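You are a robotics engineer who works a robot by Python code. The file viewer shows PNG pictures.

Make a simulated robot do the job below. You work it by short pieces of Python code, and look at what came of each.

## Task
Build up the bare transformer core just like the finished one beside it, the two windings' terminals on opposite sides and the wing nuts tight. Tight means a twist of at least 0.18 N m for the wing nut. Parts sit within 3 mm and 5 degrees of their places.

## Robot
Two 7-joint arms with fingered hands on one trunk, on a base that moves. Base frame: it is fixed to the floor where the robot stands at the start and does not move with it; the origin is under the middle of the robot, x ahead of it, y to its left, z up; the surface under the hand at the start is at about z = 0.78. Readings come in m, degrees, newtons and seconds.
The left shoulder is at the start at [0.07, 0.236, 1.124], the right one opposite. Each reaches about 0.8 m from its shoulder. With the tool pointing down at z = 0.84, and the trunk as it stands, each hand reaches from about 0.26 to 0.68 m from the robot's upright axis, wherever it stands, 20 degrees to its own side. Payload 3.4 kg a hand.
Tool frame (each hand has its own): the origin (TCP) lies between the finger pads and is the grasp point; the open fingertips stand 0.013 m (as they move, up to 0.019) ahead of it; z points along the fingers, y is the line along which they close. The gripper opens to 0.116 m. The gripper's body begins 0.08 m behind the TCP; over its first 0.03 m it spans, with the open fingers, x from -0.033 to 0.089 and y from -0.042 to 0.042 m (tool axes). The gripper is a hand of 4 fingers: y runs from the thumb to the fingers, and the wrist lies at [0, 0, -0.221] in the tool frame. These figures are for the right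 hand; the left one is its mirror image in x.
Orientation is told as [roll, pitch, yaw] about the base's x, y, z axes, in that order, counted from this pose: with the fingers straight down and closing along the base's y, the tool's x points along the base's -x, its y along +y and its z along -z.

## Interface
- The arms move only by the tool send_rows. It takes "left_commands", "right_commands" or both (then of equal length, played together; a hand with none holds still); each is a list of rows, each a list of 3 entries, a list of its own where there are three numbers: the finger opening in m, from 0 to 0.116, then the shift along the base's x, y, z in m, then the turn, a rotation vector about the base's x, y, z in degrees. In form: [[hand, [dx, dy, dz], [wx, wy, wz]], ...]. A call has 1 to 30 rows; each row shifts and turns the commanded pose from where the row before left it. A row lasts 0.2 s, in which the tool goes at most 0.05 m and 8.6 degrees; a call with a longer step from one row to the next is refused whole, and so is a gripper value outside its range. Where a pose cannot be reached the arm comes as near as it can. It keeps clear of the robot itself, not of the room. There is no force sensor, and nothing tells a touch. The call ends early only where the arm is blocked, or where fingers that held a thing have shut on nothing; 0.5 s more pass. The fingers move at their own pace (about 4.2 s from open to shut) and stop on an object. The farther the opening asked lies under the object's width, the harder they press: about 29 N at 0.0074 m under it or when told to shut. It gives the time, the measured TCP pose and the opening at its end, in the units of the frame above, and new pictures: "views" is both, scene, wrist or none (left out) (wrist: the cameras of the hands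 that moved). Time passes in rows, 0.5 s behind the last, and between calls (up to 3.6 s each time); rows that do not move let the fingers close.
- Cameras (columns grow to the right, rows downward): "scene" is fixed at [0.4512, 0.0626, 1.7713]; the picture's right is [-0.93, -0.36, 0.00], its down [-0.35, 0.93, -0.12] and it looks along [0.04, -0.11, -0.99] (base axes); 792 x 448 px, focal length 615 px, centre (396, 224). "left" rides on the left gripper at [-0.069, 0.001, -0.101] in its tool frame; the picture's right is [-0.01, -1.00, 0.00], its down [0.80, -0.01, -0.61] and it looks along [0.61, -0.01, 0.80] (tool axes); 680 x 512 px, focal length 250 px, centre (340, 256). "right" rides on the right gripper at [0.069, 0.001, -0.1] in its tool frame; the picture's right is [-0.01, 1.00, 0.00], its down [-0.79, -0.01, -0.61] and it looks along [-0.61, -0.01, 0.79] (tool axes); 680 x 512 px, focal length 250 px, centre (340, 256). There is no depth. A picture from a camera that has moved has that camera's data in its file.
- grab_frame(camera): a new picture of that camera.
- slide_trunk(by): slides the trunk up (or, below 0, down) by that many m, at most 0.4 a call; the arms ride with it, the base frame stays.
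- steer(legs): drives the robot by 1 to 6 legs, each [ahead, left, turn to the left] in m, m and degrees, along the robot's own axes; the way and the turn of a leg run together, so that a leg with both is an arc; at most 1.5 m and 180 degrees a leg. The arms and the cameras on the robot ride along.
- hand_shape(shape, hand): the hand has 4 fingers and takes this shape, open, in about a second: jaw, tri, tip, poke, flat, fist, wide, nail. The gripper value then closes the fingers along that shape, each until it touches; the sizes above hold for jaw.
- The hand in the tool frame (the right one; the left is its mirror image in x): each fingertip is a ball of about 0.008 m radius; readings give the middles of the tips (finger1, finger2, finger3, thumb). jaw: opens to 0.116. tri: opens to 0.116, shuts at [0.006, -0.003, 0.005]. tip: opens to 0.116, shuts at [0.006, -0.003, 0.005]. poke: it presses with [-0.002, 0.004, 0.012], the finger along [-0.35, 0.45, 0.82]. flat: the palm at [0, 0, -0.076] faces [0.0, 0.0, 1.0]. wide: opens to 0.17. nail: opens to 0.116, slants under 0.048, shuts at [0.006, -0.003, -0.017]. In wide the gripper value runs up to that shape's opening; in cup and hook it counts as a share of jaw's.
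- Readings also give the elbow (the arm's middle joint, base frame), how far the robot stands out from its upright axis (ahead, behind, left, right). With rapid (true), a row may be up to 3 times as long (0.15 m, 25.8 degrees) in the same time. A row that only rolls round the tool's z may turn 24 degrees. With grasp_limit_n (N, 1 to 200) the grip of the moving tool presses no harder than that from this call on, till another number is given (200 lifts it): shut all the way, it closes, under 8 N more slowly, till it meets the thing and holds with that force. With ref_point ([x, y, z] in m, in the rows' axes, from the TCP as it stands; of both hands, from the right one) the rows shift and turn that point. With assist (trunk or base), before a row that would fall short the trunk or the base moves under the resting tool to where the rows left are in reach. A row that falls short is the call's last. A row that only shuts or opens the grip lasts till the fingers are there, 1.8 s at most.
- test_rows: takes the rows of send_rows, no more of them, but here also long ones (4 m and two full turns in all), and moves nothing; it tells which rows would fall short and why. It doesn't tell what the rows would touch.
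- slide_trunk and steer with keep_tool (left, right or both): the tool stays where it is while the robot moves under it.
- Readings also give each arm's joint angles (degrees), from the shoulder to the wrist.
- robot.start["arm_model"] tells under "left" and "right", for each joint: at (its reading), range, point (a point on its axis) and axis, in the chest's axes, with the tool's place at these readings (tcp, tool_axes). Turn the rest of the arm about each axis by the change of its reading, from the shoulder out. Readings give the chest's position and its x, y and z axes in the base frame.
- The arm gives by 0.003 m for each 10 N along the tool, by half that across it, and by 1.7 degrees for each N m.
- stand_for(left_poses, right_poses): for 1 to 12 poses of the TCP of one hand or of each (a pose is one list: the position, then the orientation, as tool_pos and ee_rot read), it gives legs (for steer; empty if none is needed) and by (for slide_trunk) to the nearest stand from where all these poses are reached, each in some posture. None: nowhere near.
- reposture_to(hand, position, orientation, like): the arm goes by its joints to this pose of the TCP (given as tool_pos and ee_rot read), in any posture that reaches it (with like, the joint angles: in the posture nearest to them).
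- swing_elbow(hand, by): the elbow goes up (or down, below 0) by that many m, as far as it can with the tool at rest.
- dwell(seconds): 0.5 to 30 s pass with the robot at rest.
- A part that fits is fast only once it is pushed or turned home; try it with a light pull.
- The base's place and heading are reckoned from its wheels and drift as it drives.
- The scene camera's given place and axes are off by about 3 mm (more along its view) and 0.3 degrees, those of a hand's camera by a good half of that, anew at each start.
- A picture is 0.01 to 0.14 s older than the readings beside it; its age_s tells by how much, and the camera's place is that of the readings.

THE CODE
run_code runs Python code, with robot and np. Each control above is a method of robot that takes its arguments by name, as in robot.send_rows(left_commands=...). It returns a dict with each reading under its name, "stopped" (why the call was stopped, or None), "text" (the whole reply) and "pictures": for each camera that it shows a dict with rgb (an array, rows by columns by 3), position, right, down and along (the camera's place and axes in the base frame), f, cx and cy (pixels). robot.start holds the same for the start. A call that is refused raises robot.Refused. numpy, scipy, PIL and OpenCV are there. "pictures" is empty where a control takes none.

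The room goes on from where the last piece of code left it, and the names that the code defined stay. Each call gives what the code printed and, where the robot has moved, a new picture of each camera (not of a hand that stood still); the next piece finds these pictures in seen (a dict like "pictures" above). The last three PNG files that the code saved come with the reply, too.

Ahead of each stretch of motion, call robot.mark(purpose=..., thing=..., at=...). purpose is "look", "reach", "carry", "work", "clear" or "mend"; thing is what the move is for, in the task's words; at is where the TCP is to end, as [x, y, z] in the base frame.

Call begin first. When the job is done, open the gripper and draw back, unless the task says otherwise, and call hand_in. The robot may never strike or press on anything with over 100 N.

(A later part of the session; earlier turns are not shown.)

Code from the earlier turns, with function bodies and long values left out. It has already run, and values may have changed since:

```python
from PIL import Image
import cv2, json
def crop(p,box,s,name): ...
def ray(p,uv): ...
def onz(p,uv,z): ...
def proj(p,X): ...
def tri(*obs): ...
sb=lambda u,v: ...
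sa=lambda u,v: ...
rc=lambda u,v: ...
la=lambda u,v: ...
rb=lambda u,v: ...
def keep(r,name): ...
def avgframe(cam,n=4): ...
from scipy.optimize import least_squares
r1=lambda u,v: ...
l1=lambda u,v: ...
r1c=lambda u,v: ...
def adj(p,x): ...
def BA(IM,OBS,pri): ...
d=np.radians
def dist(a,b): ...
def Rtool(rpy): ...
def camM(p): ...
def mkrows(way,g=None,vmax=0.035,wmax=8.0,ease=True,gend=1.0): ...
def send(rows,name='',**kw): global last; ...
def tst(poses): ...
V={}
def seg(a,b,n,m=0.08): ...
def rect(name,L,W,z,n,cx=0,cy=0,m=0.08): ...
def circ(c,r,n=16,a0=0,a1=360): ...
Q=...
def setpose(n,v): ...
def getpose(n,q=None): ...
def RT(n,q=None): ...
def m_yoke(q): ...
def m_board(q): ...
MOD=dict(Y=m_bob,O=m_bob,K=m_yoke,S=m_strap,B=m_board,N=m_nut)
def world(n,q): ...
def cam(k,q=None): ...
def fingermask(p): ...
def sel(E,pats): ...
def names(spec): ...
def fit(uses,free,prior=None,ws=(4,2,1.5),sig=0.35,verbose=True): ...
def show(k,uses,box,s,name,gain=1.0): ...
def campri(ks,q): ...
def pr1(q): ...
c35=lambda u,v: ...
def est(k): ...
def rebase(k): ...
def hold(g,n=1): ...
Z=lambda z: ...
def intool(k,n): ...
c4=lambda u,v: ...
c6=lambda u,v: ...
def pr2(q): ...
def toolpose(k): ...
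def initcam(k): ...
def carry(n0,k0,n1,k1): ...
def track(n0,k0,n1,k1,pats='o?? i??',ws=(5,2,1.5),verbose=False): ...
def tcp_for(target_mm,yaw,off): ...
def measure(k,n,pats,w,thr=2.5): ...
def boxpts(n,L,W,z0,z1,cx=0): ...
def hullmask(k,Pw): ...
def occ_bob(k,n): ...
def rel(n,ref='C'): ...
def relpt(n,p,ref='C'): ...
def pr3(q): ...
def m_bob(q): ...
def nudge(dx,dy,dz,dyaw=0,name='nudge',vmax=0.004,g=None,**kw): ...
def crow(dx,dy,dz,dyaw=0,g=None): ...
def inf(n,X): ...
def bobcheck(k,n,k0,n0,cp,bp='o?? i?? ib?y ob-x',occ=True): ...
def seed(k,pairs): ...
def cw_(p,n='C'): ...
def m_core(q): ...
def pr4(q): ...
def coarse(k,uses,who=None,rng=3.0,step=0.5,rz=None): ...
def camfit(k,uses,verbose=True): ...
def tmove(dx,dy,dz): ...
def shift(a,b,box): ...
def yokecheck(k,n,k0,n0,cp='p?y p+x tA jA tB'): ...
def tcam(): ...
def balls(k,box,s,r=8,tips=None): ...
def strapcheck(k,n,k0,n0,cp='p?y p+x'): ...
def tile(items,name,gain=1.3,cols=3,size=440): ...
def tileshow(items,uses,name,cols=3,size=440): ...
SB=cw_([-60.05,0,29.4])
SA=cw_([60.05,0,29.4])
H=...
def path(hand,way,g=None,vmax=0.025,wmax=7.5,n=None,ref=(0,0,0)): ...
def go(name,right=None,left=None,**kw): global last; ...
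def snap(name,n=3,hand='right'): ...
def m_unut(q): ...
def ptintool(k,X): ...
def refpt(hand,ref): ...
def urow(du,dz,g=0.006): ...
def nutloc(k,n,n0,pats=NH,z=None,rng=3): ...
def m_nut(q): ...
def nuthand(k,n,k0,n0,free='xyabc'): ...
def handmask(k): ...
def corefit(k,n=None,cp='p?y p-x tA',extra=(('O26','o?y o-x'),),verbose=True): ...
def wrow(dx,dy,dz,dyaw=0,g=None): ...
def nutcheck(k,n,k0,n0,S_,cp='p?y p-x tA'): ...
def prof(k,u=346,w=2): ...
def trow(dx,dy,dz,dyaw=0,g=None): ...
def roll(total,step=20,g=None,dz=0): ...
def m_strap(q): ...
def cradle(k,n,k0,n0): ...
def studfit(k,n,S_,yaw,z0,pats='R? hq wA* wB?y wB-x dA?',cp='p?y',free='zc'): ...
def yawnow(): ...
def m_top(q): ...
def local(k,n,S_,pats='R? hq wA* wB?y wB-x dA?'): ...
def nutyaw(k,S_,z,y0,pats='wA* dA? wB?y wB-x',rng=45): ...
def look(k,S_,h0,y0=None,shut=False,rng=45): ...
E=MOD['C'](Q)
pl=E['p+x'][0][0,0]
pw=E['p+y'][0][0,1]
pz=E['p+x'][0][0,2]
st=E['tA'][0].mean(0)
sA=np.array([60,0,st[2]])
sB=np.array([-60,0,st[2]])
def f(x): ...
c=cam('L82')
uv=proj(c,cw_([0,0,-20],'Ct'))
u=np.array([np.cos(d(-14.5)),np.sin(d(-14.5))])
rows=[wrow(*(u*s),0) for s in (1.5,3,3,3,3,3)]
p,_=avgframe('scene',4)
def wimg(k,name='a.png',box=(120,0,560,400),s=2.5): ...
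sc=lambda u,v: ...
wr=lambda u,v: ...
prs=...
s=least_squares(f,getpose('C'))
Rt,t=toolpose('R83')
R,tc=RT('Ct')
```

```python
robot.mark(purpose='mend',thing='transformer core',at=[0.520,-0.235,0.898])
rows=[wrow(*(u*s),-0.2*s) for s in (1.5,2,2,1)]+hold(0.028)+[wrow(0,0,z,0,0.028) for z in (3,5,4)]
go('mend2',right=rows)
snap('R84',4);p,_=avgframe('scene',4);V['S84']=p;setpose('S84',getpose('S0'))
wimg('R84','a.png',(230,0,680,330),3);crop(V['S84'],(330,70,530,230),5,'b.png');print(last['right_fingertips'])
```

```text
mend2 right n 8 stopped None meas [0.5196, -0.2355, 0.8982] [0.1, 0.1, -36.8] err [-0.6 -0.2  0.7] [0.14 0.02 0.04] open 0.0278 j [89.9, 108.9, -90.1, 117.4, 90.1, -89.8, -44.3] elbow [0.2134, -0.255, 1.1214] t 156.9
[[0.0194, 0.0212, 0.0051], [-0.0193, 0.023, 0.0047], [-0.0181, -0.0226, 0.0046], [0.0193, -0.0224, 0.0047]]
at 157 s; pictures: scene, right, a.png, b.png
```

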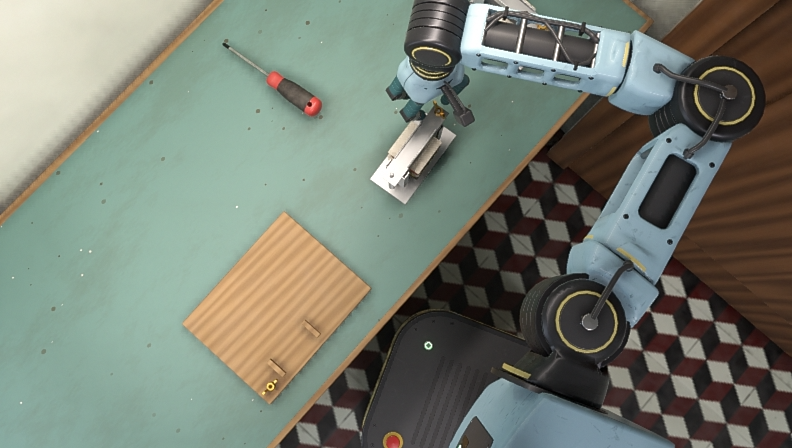

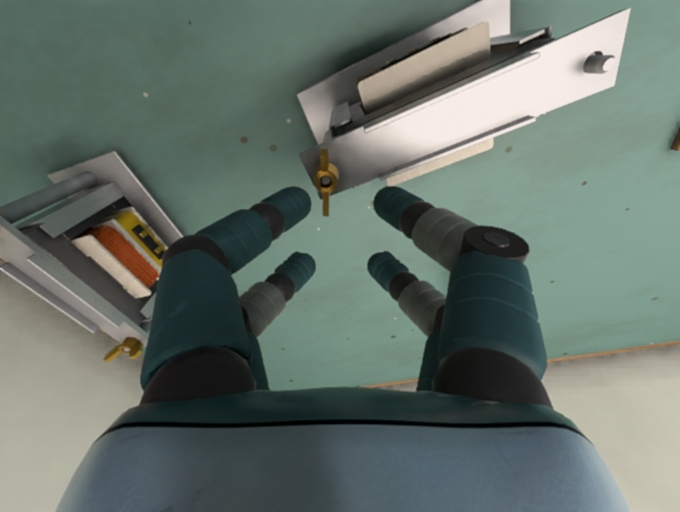

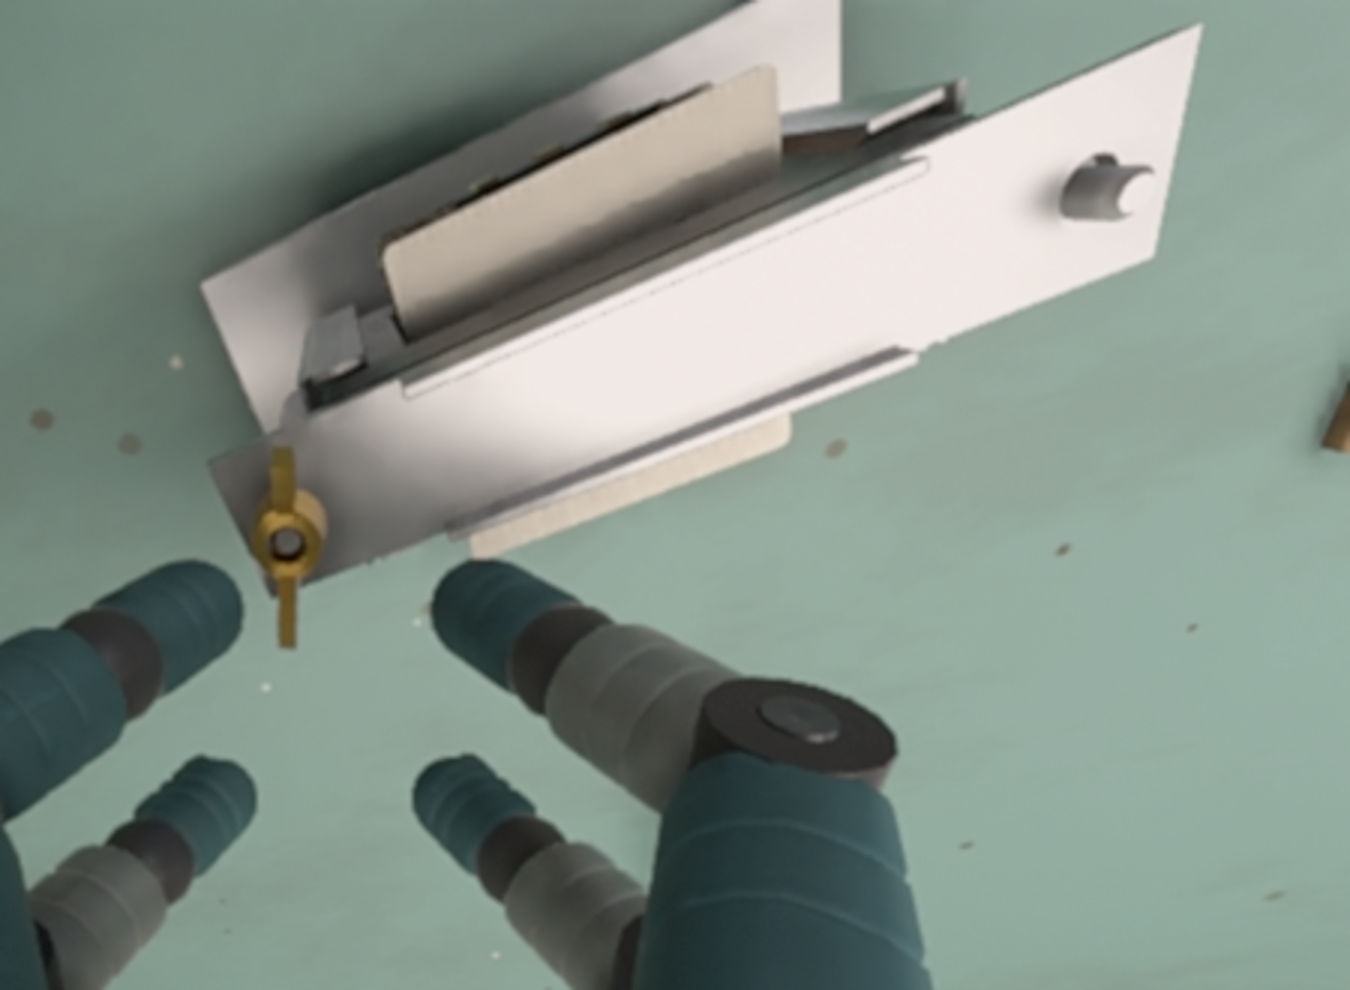

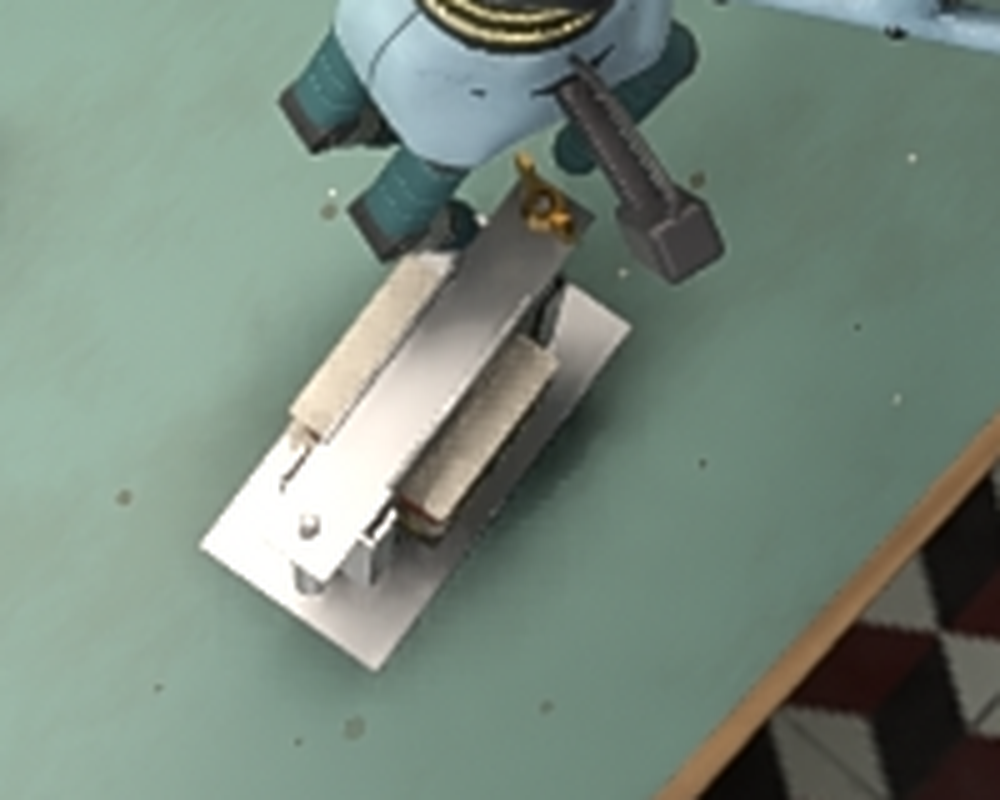

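```python
C_old=getpose('C').copy();setpose('Cold',C_old)
k='R84';setpose('N84',[SB[0]-1,SB[1],SB[2]+2.5,0,0,143.5])
V[k]['occ']=handmask(k)|hullmask(k,boxpts('N84',34,25,8,-9))|hullmask(k,boxpts('C',140,28,26,0));V[k]['held']=('N84','S84s')
setpose('O84',getpose('O26'));setpose('S84s',getpose('S43'))
```

```text
at 157 s; pictures: none, as the robot has not moved
```

```python
print('old rel O',rel('O26'),'S',rel('S43'))
setpose('Cn',C_old+np.r_[-1,0,0,0,0,0]);setpose('O84',getpose('O26')+np.r_[-1,0,0,0,0,0]);setpose('S84s',getpose('S43')+np.r_[-2,0,0,0,0,0])
V['R84b']=dict(V['R84']);V['R84b']['occ']=handmask('R84');V['R84b']['held']=()
V['R84']['occ']=handmask(k)|hullmask(k,boxpts('N84',34,25,8,-9))|hullmask(k,boxpts('C',140,28,26,0));V['R84']['occ'][55:73,600:617]=False
V['S84']['fm']=np.zeros((448,792),bool)
U=[('R84','Cn','p+y p-x p+x tA'),('R84','O84','o?y o?x'),('R84','S84s','e? l? s??')]
fit(U,'R84:xyzabc Cn:xyc O84:xyc S84s:xyzc',lambda q:campri(['R84'],q),ws=(3,2,1.5))
print('rel O',rel('O84','Cn'),'S',rel('S84s','Cn'),campri(['R84'],Q)[:6])
show('R84',U,(270,0,650,230),3.5,'a.png',1.2)
for P in ([pl,-pw,pz],[pl,pw,pz],[-pl,pw,pz],sA,sB): print((proj(cam('S84'),cw_(P,'Cn'))-[330,70])*5,(proj(cam('S84'),cw_(P,'Cold'))-[330,70])*5)
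```

```text
old rel O [  -0.2613   -0.2052   -0.8192   -0.0658   -0.0969 -179.79  ] S [   1.3435   -0.4156   21.2786   -0.17     -0.1239 -179.9816]
R84 Cn n 44 mad 0.21 p+x:-0.8
R84 O84 n 28 mad 0.04 
R84 S84s n 63 mad 0.20 l-:0.7
   R84.x=-1.45(0.55) R84.y=-0.67(0.55) R84.z=-1.48(0.10) R84.a=-0.08(0.08) R84.b=0.14(0.07) R84.c=0.08(0.13)
   Cn.x=510.45(0.61) Cn.y=-170.14(0.63) Cn.c=74.91(0.16)
   O84.x=510.49(0.59) O84.y=-170.09(0.61) O84.c=-104.85(0.19)
   S84s.x=510.40(0.58) S84s.y=-168.88(0.60) S84s.z=867.22(0.17) S84s.c=-104.87(0.14)
rel O [   0.0565   -0.0291   -0.8192   -0.0658   -0.0969 -179.7581] S [   1.2033    0.3765   20.       -0.17     -0.1239 -179.7754] [ 0.0015 -0.0001 -1.6024 -1.4504  1.1779 -0.0012]
[203.6805 545.1135] [197.6155 544.3045]
[379.126  672.4612] [374.3366 669.8599]
[634.3869 328.6801] [626.0376 323.6176]
[311.2943 520.8762] [304.9982 518.7814]
[548.0078 205.3751] [538.4572 201.0045]
at 157 s; pictures: a.png
```

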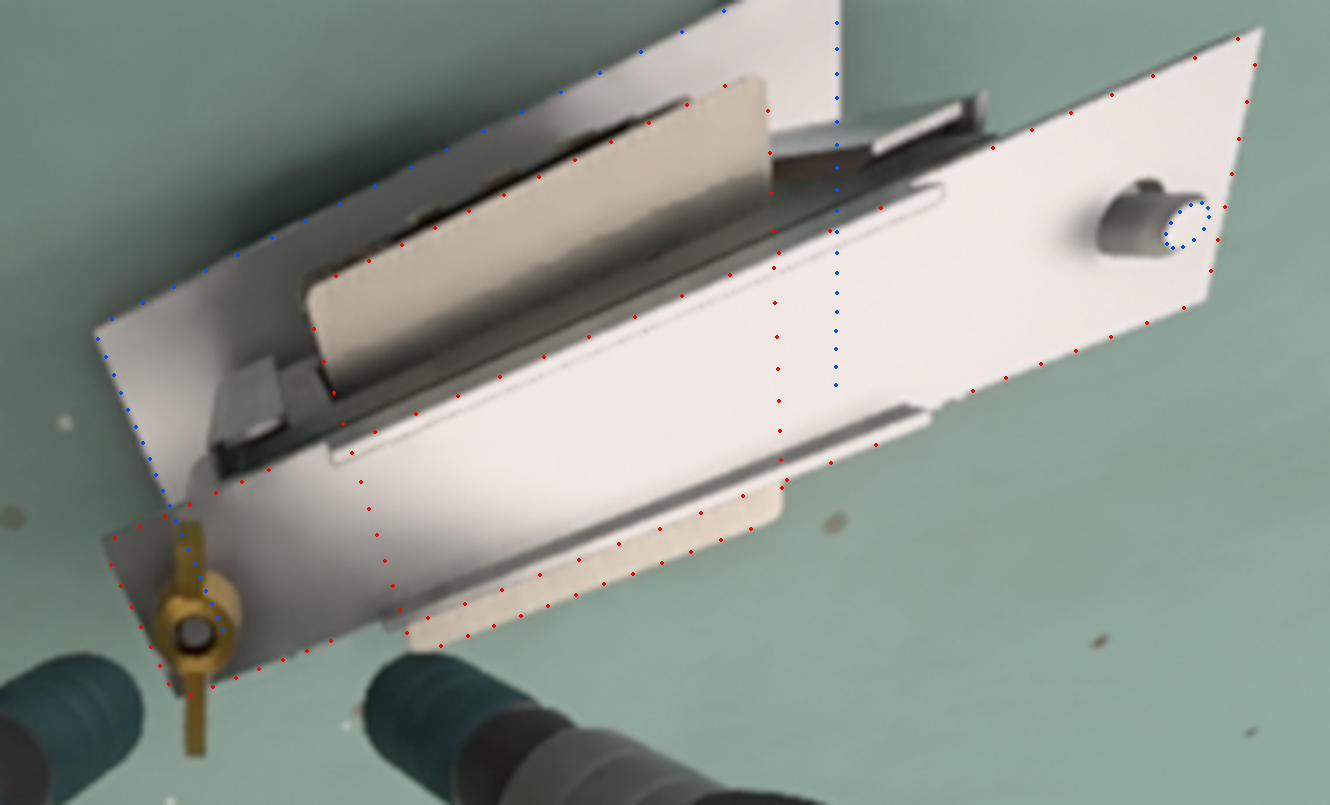

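```python
sh=np.r_[0.8,0,0,0,0,0]
setpose('C',getpose('Cn')+sh);setpose('O26',getpose('O84')+sh);setpose('S43',getpose('S84s')+sh);setpose('R84',getpose('R84')+sh)
SA[:]=cw_(sA);SB[:]=cw_(sB);print(SA,SB)
setpose('N84',[SB[0],SB[1],SB[2]+2.5,0,0,143.5])
fit([('R84','N84','R? hq wA* wB?y wB-x dA?')],'N84:zc',ws=(2.5,1.5))
print(Q['N84.z']-SB[2]);local('R84','N84',SB);print(ptintool('R84',SB),toolpose('R84')[1],H['right']['p'],yawnow())
show('R84',[('R84','N84','R? hq wA* wB?y wB-x dA?'),('R84','C','tB')],(290,140,370,220),12,'a.png',1.3)
```

```text
[ 526.8706 -112.211   876.6422] [ 495.6225 -228.0711  876.6422]
R84 N84 n 40 mad 0.42 R+:0.5 R-:-0.6 wA+x:0.5 wA-x:0.5 wA-y:-0.6
   N84.z=879.87(0.17) N84.c=139.20(0.31)
3.227804817197125
R84 local height 2.67 nut in tool [24.5682 -7.2792 18.4719]
[24.67   -7.7664 21.7003] [ 520.0982 -236.5549  898.2939] [ 0.5202 -0.2353  0.8975] -36.84087313205463
at 157 s; pictures: a.png
```

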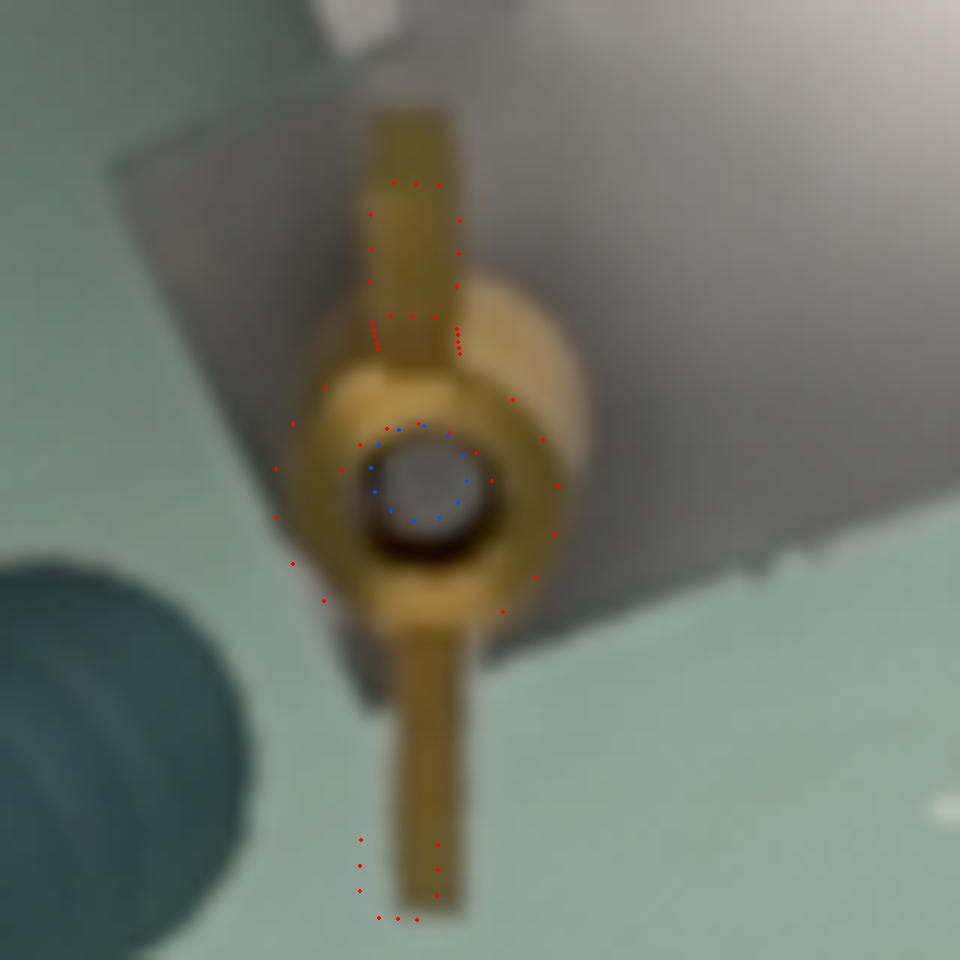

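```python
robot.mark(purpose='reach',thing='wing nut',at=[0.4956,-0.228,0.889])
rows=[trow(24.6*a,-7.3*b,8*c,0,0.024) for a,b,c in ((.15,.25,0),(.3,.35,.1),(.3,.25,.3),(.17,.1,.35),(.08,.05,.25))]
go('recB',right=rows,grasp_limit_n=20)
o,lag,h=look('R85',SB,2.6,143.5,rng=15);wimg('R85','a.png',(240,130,440,330),4)
```

```text
recB right n 5 stopped None meas [0.4972, -0.2251, 0.8912] [0.1, 0.1, -36.8] err [1.1 1.3 1.7] [0.14 0.02 0.04] open 0.0234 j [88.8, 113.9, -90.8, 123.1, 89.5, -88.0, -43.7] elbow [0.1931, -0.2496, 1.1218] t 158.2
R85 local height 2.19 nut in tool [-0.0409 -0.4465 11.4415]
   h 2.79 nut yaw 142.6 lag 179.1 stud in tool [-0.0333 -0.975  14.2338] camres [-0.1 -1.1  1.6 -0.5  1.   0.9] [[0.0192, 0.0201, 0.0046], [-0.0188, 0.0197, 0.0047], [-0.0191, -0.0201, 0.005], [0.019, -0.0199, 0.0046]]
at 158 s; pictures: scene, right, a.png
```

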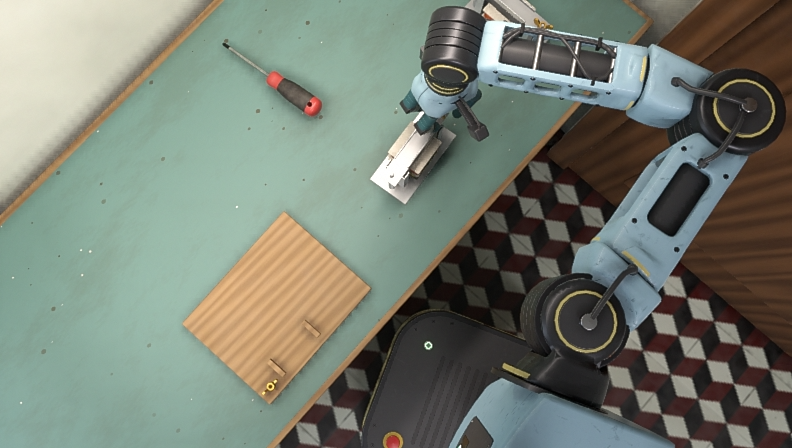

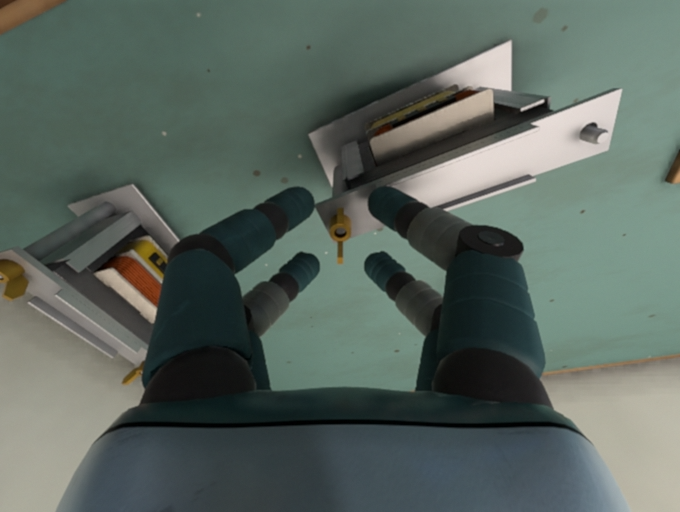

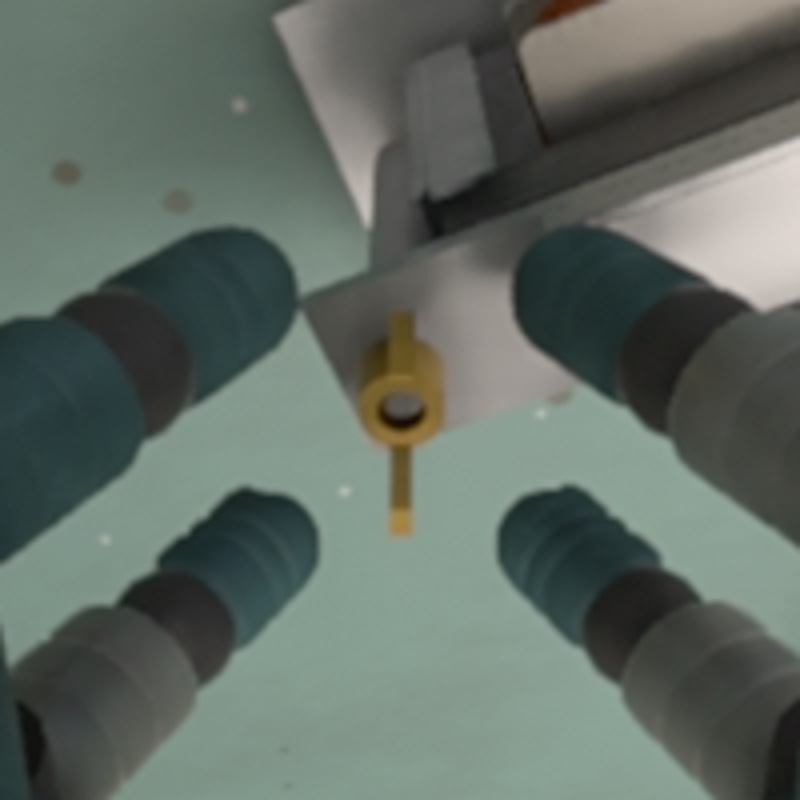

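```python
robot.mark(purpose='work',thing='wing nut',at=[0.4956,-0.228,0.888])
rows=[trow(0,-0.5,1.5,0,0.002)]+hold(0.002)+roll(-204,22,0.002)
go('turnB3',right=rows)
o,lag,h=look('R86',SB,2.0,yawnow()+10,shut=True,rng=30);wimg('R86','a.png',(240,130,440,330),4)
```

```text
turnB3 right n 13 stopped None meas [0.4974, -0.2254, 0.8909] [-0.1, -0.1, 119.3] err [1.6 1.4 2.9] [ 0.14 -0.04  0.14] open 0.0009 j [90.3, 114.0, -92.4, 123.0, 88.9, -88.1, 160.2] elbow [0.1913, -0.2496, 1.1221] t 161.4
R86 local height 2.17 nut in tool [ 0.9082  0.5469 12.1528]
   h 2.10 nut yaw 136.8 lag 17.3 stud in tool [ 0.922   0.6267 14.2493] camres [-0.2 -0.2 -0.  -0.1  0.3 -0.6] [[0.0189, 0.0041, 0.0033], [-0.0196, 0.008, 0.004], [-0.0191, -0.0011, 0.0019], [0.02, -0.0067, 0.0028]]
at 161 s; pictures: scene, right, a.png
```

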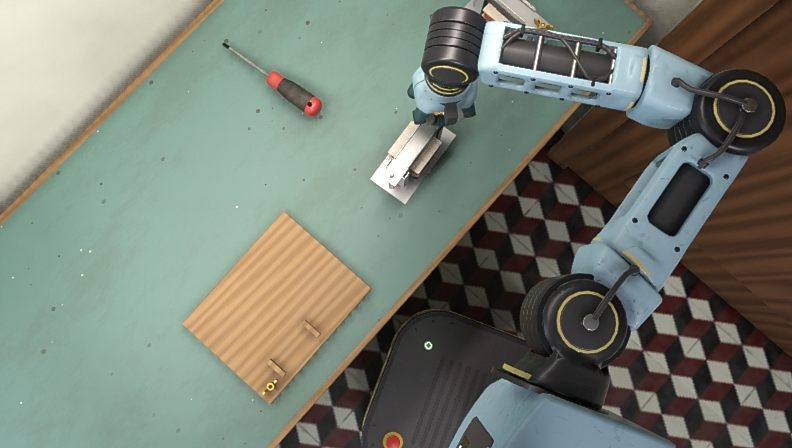

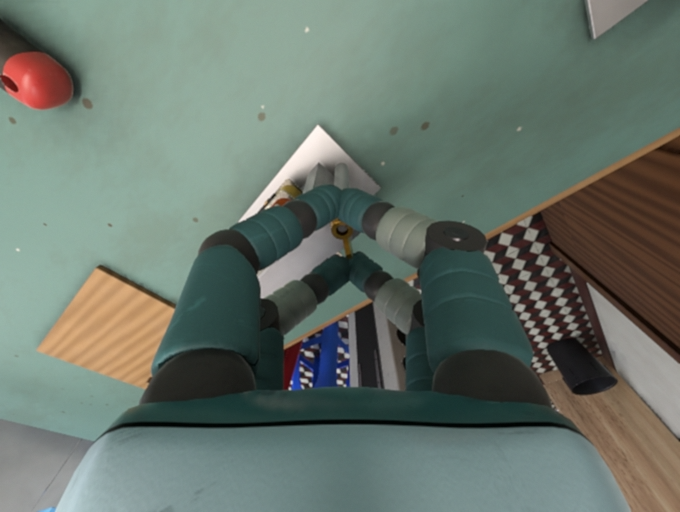

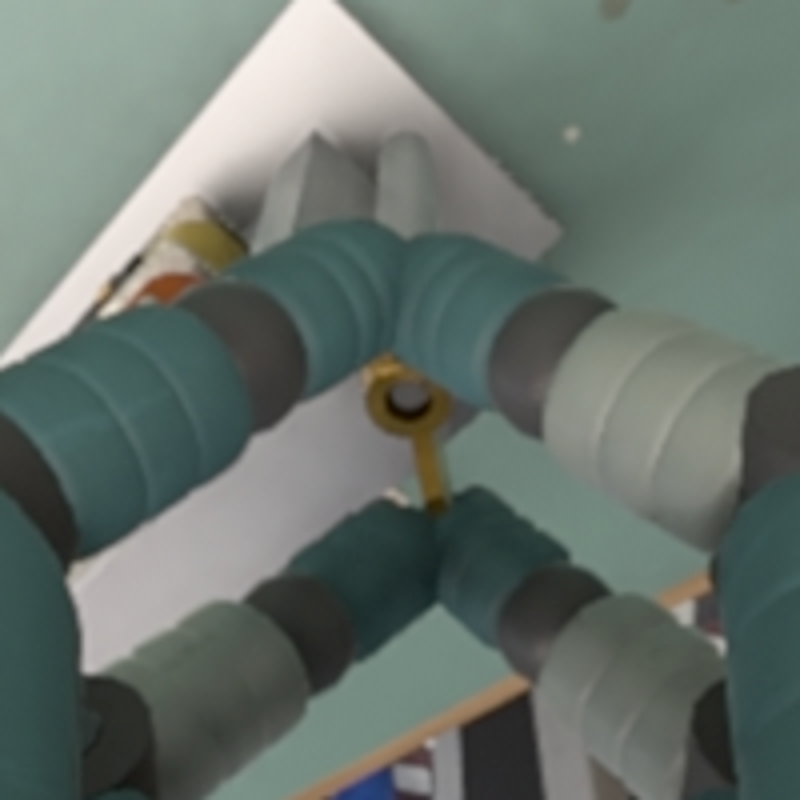

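```python
def backroll(ang,up=8,g=0.024,dxy=(0,0),down=None):
    down=up if down is None else down
    rows=[wrow(0,0,up*.35,0,g),wrow(0,0,up*.45,0,g)]+hold(g);rr=roll(ang,23.5,g)
    rr[0][1][2]=up*.2/1000;a=rr[0][2][2]
    if a>8: 
        rr[0][2][2]=8.;ex=a-8
        for r_ in rr[1:]: r_[2][2]+=ex/(len(rr)-1)
    return rows+rr+[wrow(dxy[0]*.6,dxy[1]*.6,-down*.6,0,g),wrow(dxy[0]*.4,dxy[1]*.4,-down*.4,0,g)]
rows=backroll(197.5,down=6);print([round(r_[2][2],1) for r_ in rows])
robot.mark(purpose='work',thing='wing nut',at=[0.4956,-0.228,0.890])
go('backB3',right=rows)
o,lag,h=look('R87',SB,2.1,yawnow(),rng=30);wimg('R87','a.png',(240,130,440,330),4)
```

```text
[0.0, 0.0, 0, 8.0, 22.3, 22.3, 22.3, 22.3, 22.3, 22.3, 22.3, 22.3, 11.3, 0.0, 0.0]
backB3 right n 15 stopped None meas [0.4972, -0.2287, 0.8913] [0.2, 0.1, -43.4] err [ 1.4 -1.9  1.3] [ 0.21 -0.06 -0.06] open 0.0245 j [90.2, 113.8, -92.2, 122.8, 89.0, -88.2, -37.2] elbow [0.1889, -0.2499, 1.1232] t 164.7
R87 local height 2.01 nut in tool [ 0.6353 -0.0732 12.3344]
   h 2.44 nut yaw -42.3 lag 0.8 stud in tool [ 0.7042 -0.4573 14.7718] camres [-1.2 -0.5 -0.4 -0.   0.6  0.9] [[0.0183, 0.0201, 0.0048], [-0.0192, 0.0204, 0.0041], [-0.019, -0.0201, 0.0036], [0.0186, -0.0192, 0.005]]
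at 165 s; pictures: scene, right, a.png
```

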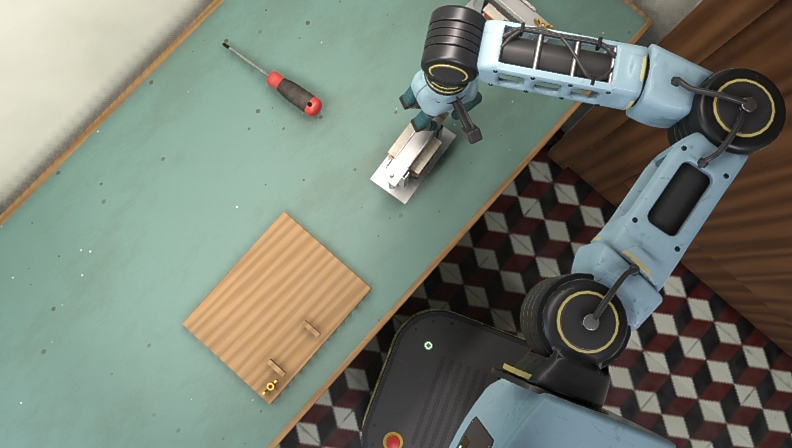

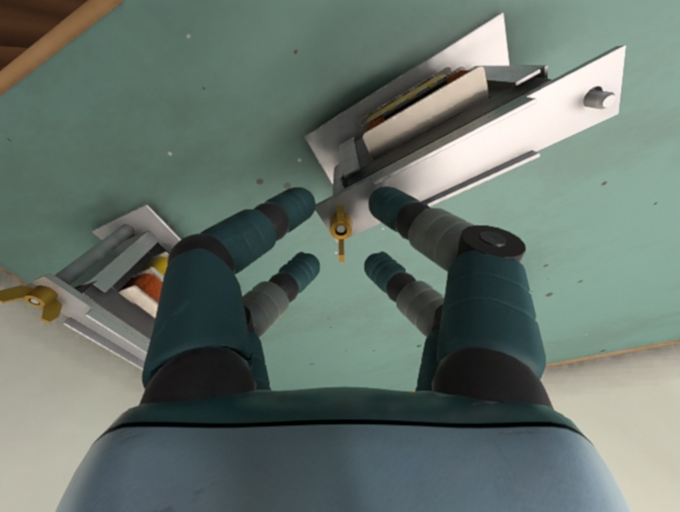

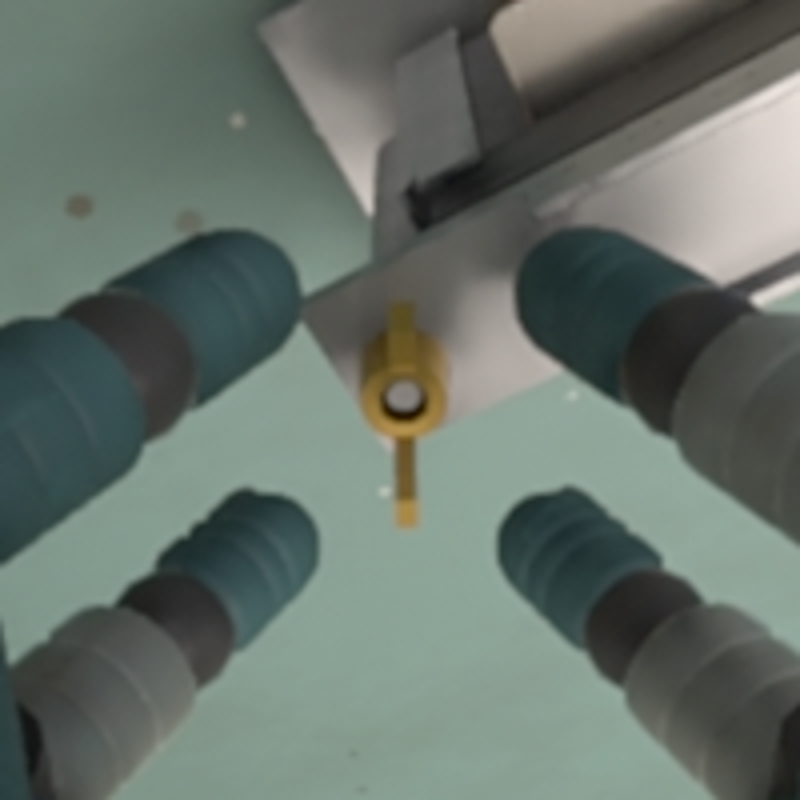

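```python
robot.mark(purpose='work',thing='wing nut',at=[0.4956,-0.228,0.887])
rows=[trow(0.3,-0.2,3,0,0.004)]+hold(0.004)+roll(-199,22,0.004)
go('turnB4',right=rows)
o,lag,h=look('R88',SB,1.6,yawnow()+12,shut=True,rng=40);wimg('R88','a.png',(240,130,440,330),4)
```

```text
turnB4 right n 13 stopped None meas [0.4958, -0.227, 0.8885] [-0.2, -0.1, 117.5] err [ 0.4 -0.3  1.5] [ 0.18 -0.13 -0.16] open 0.0044 j [90.7, 114.0, -93.0, 123.0, 88.5, -87.8, 161.9] elbow [0.1889, -0.2485, 1.1205] t 168.0
R88 local height 1.67 nut in tool [-0.0568  0.5371  9.5233]
   h 0.37 nut yaw 124.8 lag 7.2 stud in tool [-0.044   0.9589  9.8914] camres [-1.1 -0.9 -0.2 -0.8  1.   0.2] [[0.0194, 0.0049, 0.0022], [-0.0186, 0.0085, 0.0035], [-0.0189, -0.0039, 0.0014], [0.0186, -0.0058, 0.0034]]
at 168 s; pictures: scene, right, a.png
```

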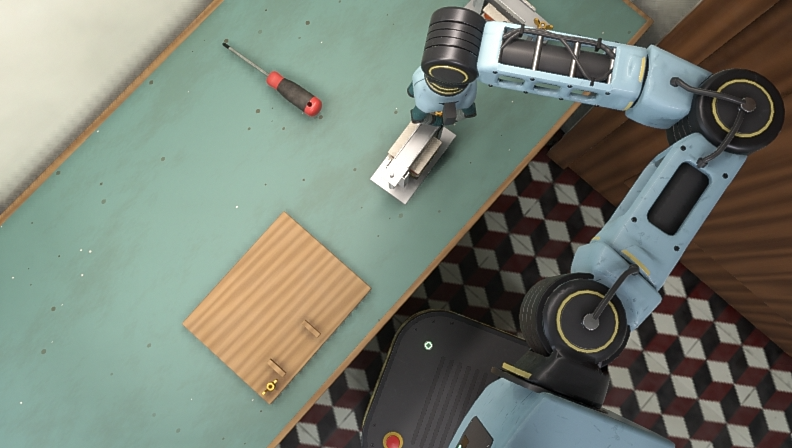

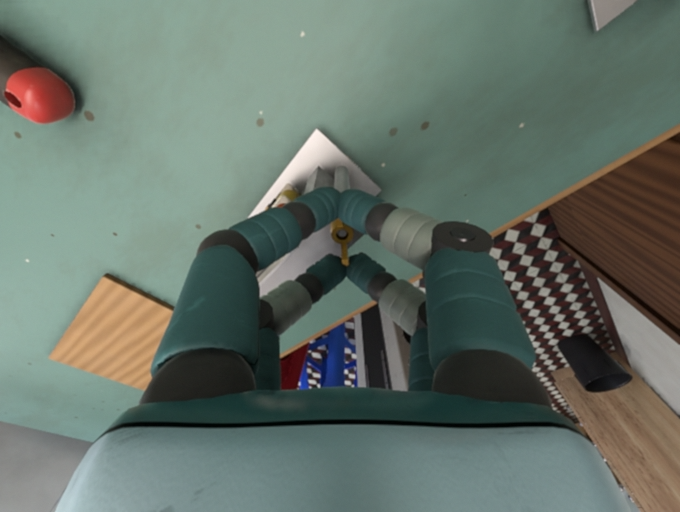

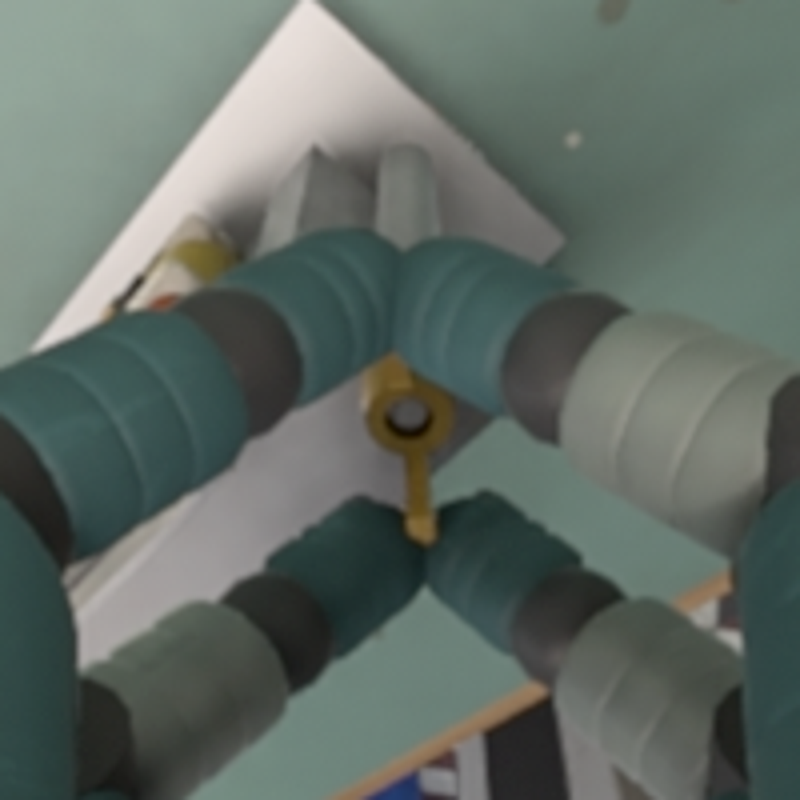

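```python
kn=[89]
def nk(): kn[0]+=1;return 'R%d'%(kn[0]-1)
def cycle(tag,S_,h0,lag,jend=163,up=11,down=8,last_=3):
    robot.mark(purpose='work',thing='wing nut',at=[float(S_[0])/1000,float(S_[1])/1000,0.887])
    go('back'+tag,right=backroll(180+lag,up=up,down=down))
    k1=nk();o,lg,h=look(k1,S_,h0,yawnow(),rng=30);o2=intool(k1,'Nl')[0]
    if np.hypot(*o2[:2])>2.2 or abs(lg)>7: wimg(k1,'a.png',(240,130,440,330),4);print('check failed');return None
    j7=last['right_joint angles'][6]
    go('turn'+tag,right=[trow(o2[0]*.5,o2[1]*.5,last_,lg,0.004)]+hold(0.004)+roll(-(jend-j7)-lg,22,0.004))
    k2=nk();o,lg,h=look(k2,S_,h-.5,yawnow()+12,shut=True,rng=45);tile([(k1,(340,230),70),(k2,(340,230),70)],'a.png',cols=2,size=600)
    return lg,h
res=cycle('B5',SB,1.6,7.2);print(res)
```

```text
backB5 right n 14 stopped None meas [0.4949, -0.2265, 0.8919] [0.1, 0.1, -54.9] err [-0.5  0.2  1.9] [ 0.14 -0.02  0.24] open 0.0237 j [90.8, 114.2, -92.5, 123.2, 88.9, -88.6, -25.7] elbow [0.1894, -0.247, 1.1222] t 171.3
R89 local height 1.54 nut in tool [-0.6844  0.3948 13.4667]
   h 1.68 nut yaw -55.4 lag -0.8 stud in tool [-0.607  -0.1699 15.1495] camres [-0.1 -1.3 -0.5 -0.2  0.6  0.9] [[0.0189, 0.0204, 0.0044], [-0.0194, 0.0198, 0.0041], [-0.0193, -0.0206, 0.0047], [0.0171, -0.02, 0.0047]]
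turnB5 right n 12 stopped None meas [0.4963, -0.2278, 0.8884] [-0.1, -0.1, 116.1] err [ 0.5 -0.9  1.4] [ 0.13 -0.05 -0.06] open 0.0049 j [92.2, 114.0, -94.1, 123.0, 88.0, -88.5, 163.5] elbow [0.1868, -0.2506, 1.1182] t 174.2
R90 local height 0.98 nut in tool [ 0.1125  0.2524 10.567 ]
   h 0.98 nut yaw 124.5 lag 8.3 stud in tool [ 0.1296  0.5244 11.547 ] camres [-1.5 -0.2 -0.  -0.1  1.3  0.7] [[0.0191, 0.0061, 0.002], [-0.0196, 0.0104, 0.0034], [-0.0187, -0.0052, 0.0028], [0.019, -0.0077, 0.0036]]
(np.float64(8.258815452536734), 0.9775320529612372)
at 174 s; pictures: scene, a.png
```

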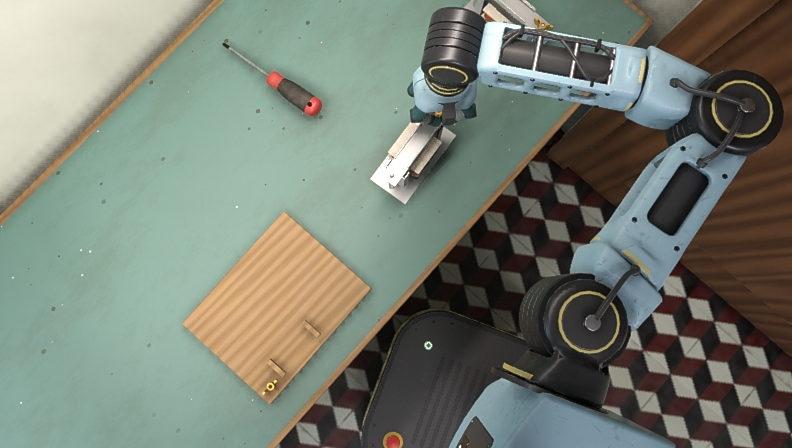

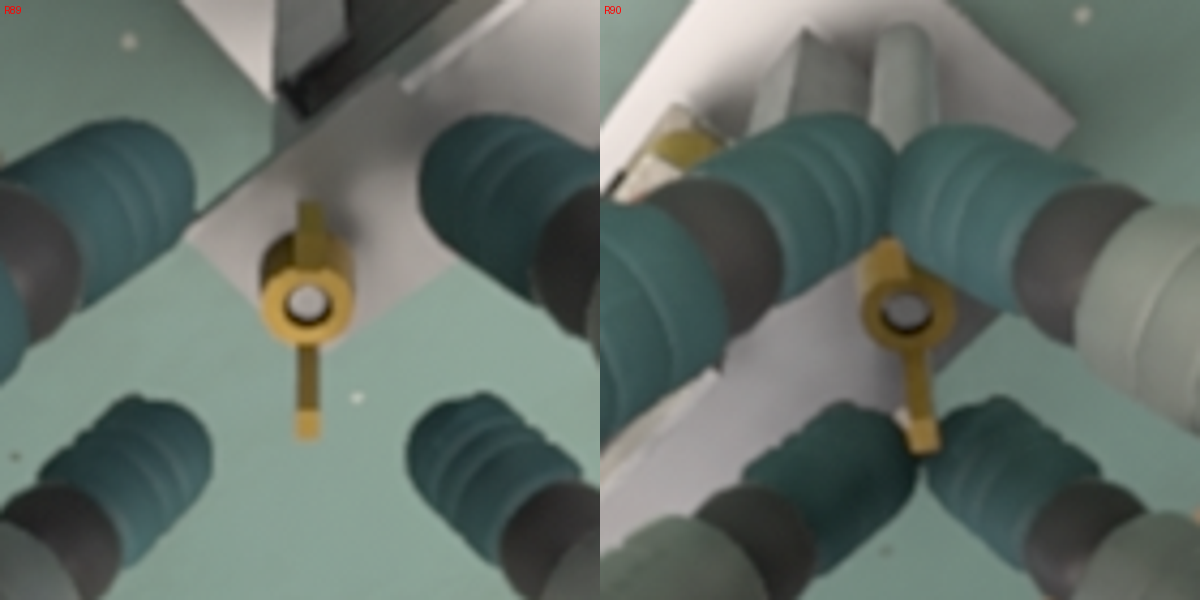

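```python
def patch(rgb):
    a=rgb[168:214,364:420].astype(np.float32);g=((a[...,0]-a[...,1])/(a.sum(2)+1)*3);return cv2.GaussianBlur(g,(0,0),.8)
SREF=[avgframe('scene',3)[0]['rgb']]
def coremoved():
    rgb=avgframe('scene',2)[0]['rgb'];W=np.eye(2,3,dtype=np.float32)
    try: cc,W=cv2.findTransformECC(patch(SREF[0]),patch(rgb),W,cv2.MOTION_TRANSLATION,(3,50,1e-5),None,1)
    except Exception as e: return 99
    m=np.hypot(W[0,2],W[1,2])*1.63;print('   core end moved %.2f mm (cc %.3f)'%(m,cc));return m
def regrip(tag,S_,h0,lag,up=11,down=8):
    robot.mark(purpose='work',thing='wing nut',at=[float(S_[0])/1000,float(S_[1])/1000,0.887])
    go('back'+tag,right=backroll(180+lag,up=up,down=down))
    k1=nk();o,lg,h=look(k1,S_,h0,yawnow(),rng=30);o2=intool(k1,'Nl')[0]
    ok=np.hypot(*o2[:2])<2.2 and abs(lg)<7
    return ok,k1,o2,lg,h
def stroke(tag,S_,k1,o2,lg,h,nseg=4,jend=163,last_=3,lagmax=14):
    tot=-(jend-last['right_joint angles'][6])-lg;pre=[trow(o2[0]*.5,o2[1]*.5,last_,lg,0.004)]+hold(0.004);ks=[k1]
    for i in range(nseg):
        go('turn%s_%d'%(tag,i),right=pre+roll(tot/nseg,22 if nseg<3 else 17,0.004));pre=[]
        k2=nk();ks.append(k2);o,lg,h2=look(k2,S_,h-.5*(i+1)/nseg,yawnow()+15,shut=True,rng=45)
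        if coremoved()>1.2 or lg>lagmax: print('STOP');break
    tile([(k_,(340,230),70) for k_ in ks],'a.png',cols=3,size=450);return lg,h2
ok,k1,o2,lg,h=regrip('B6',SB,1.0,8.3)
if ok: res=stroke('B6',SB,k1,o2,lg,h,nseg=3,last_=3.5);print(res)
```

```text
backB6 right n 15 stopped None meas [0.4966, -0.2256, 0.8923] [-0.1, 0.0, -55.6] err [0.8 1.3 2.3] [-0.06  0.08 -0.06] open 0.0253 j [91.9, 113.9, -93.5, 123.2, 88.4, -88.9, -24.7] elbow [0.1905, -0.248, 1.1221] t 177.7
R91 local height 0.94 nut in tool [-0.7814 -0.0611 13.8382]
   h 1.36 nut yaw -55.9 lag -0.6 stud in tool [-0.7267 -0.3621 15.1949] camres [ 0.6  1.7  0.9  0.8 -0.3  0.4] [[0.0188, 0.0208, 0.004], [-0.0195, 0.0203, 0.0046], [-0.0192, -0.0195, 0.0042], [0.0184, -0.0202, 0.0038]]
turnB6_0 right n 7 stopped None meas [0.4965, -0.2266, 0.8884] [-0.2, 0.1, -118.6] err [0.5 0.6 1.9] [ 0.18  0.13 -0.1 ] open 0.0061 j [92.0, 113.8, -94.1, 122.9, 88.2, -88.6, 38.2] elbow [0.1882, -0.2523, 1.1193] t 179.6
R92 local height 0.95 nut in tool [-0.5139  0.3215 10.4536]
   h -0.23 nut yaw -110.9 lag 7.6 stud in tool [-0.4866  0.5531 10.2249] camres [-1.3 -2.6 -1.3 -1.5 -1.  -0.7] [[0.0191, 0.0052, 0.0021], [-0.0193, 0.0091, 0.0038], [-0.0187, -0.0058, 0.0008], [0.0193, -0.0072, 0.0034]]
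   core end moved 0.13 mm (cc 0.998)
turnB6_1 right n 5 stopped None meas [0.4967, -0.2276, 0.8884] [-0.1, -0.2, 179.3] err [ 0.7 -0.4  1.9] [0.1  0.2  0.17] open 0.0063 j [92.9, 113.8, -94.6, 122.8, 88.0, -89.0, 100.3] elbow [0.1923, -0.2486, 1.1149] t 181.2
R93 local height 0.98 nut in tool [-0.1931  0.1946 10.233 ]
   h 0.58 nut yaw 188.1 lag 8.6 stud in tool [-0.1878  0.3231 10.815 ] camres [-2.2 -1.  -0.1 -0.6  0.3  0.6] [[0.0191, 0.0036, 0.0004], [-0.0193, 0.0084, 0.0033], [-0.0187, -0.0058, 0.0008], [0.0185, -0.0072, 0.0022]]
   core end moved 0.03 mm (cc 0.999)
turnB6_2 right n 5 stopped None meas [0.4966, -0.2278, 0.8883] [0.0, 0.0, 116.8] err [ 0.6 -0.6  1.8] [ 0.   -0.    0.04] open 0.0066 j [93.8, 113.8, -95.4, 122.9, 87.6, -89.2, 162.9] elbow [0.1895, -0.2489, 1.1174] t 182.8
R94 local height 0.63 nut in tool [-0.0566  0.1799 10.2177]
   h 1.06 nut yaw 124.8 lag 8.1 stud in tool [-0.0721  0.635  11.2838] camres [-0.6 -0.5 -0.1 -0.3  0.7 -0.5] [[0.0191, 0.0036, 0.0004], [-0.0193, 0.0084, 0.0033], [-0.0198, -0.004, 0.0013], [0.0185, -0.0072, 0.0022]]
   core end moved 0.09 mm (cc 0.999)
(np.float64(8.07931525037159), 0.6326667890791668)
at 183 s; pictures: scene, a.png
```

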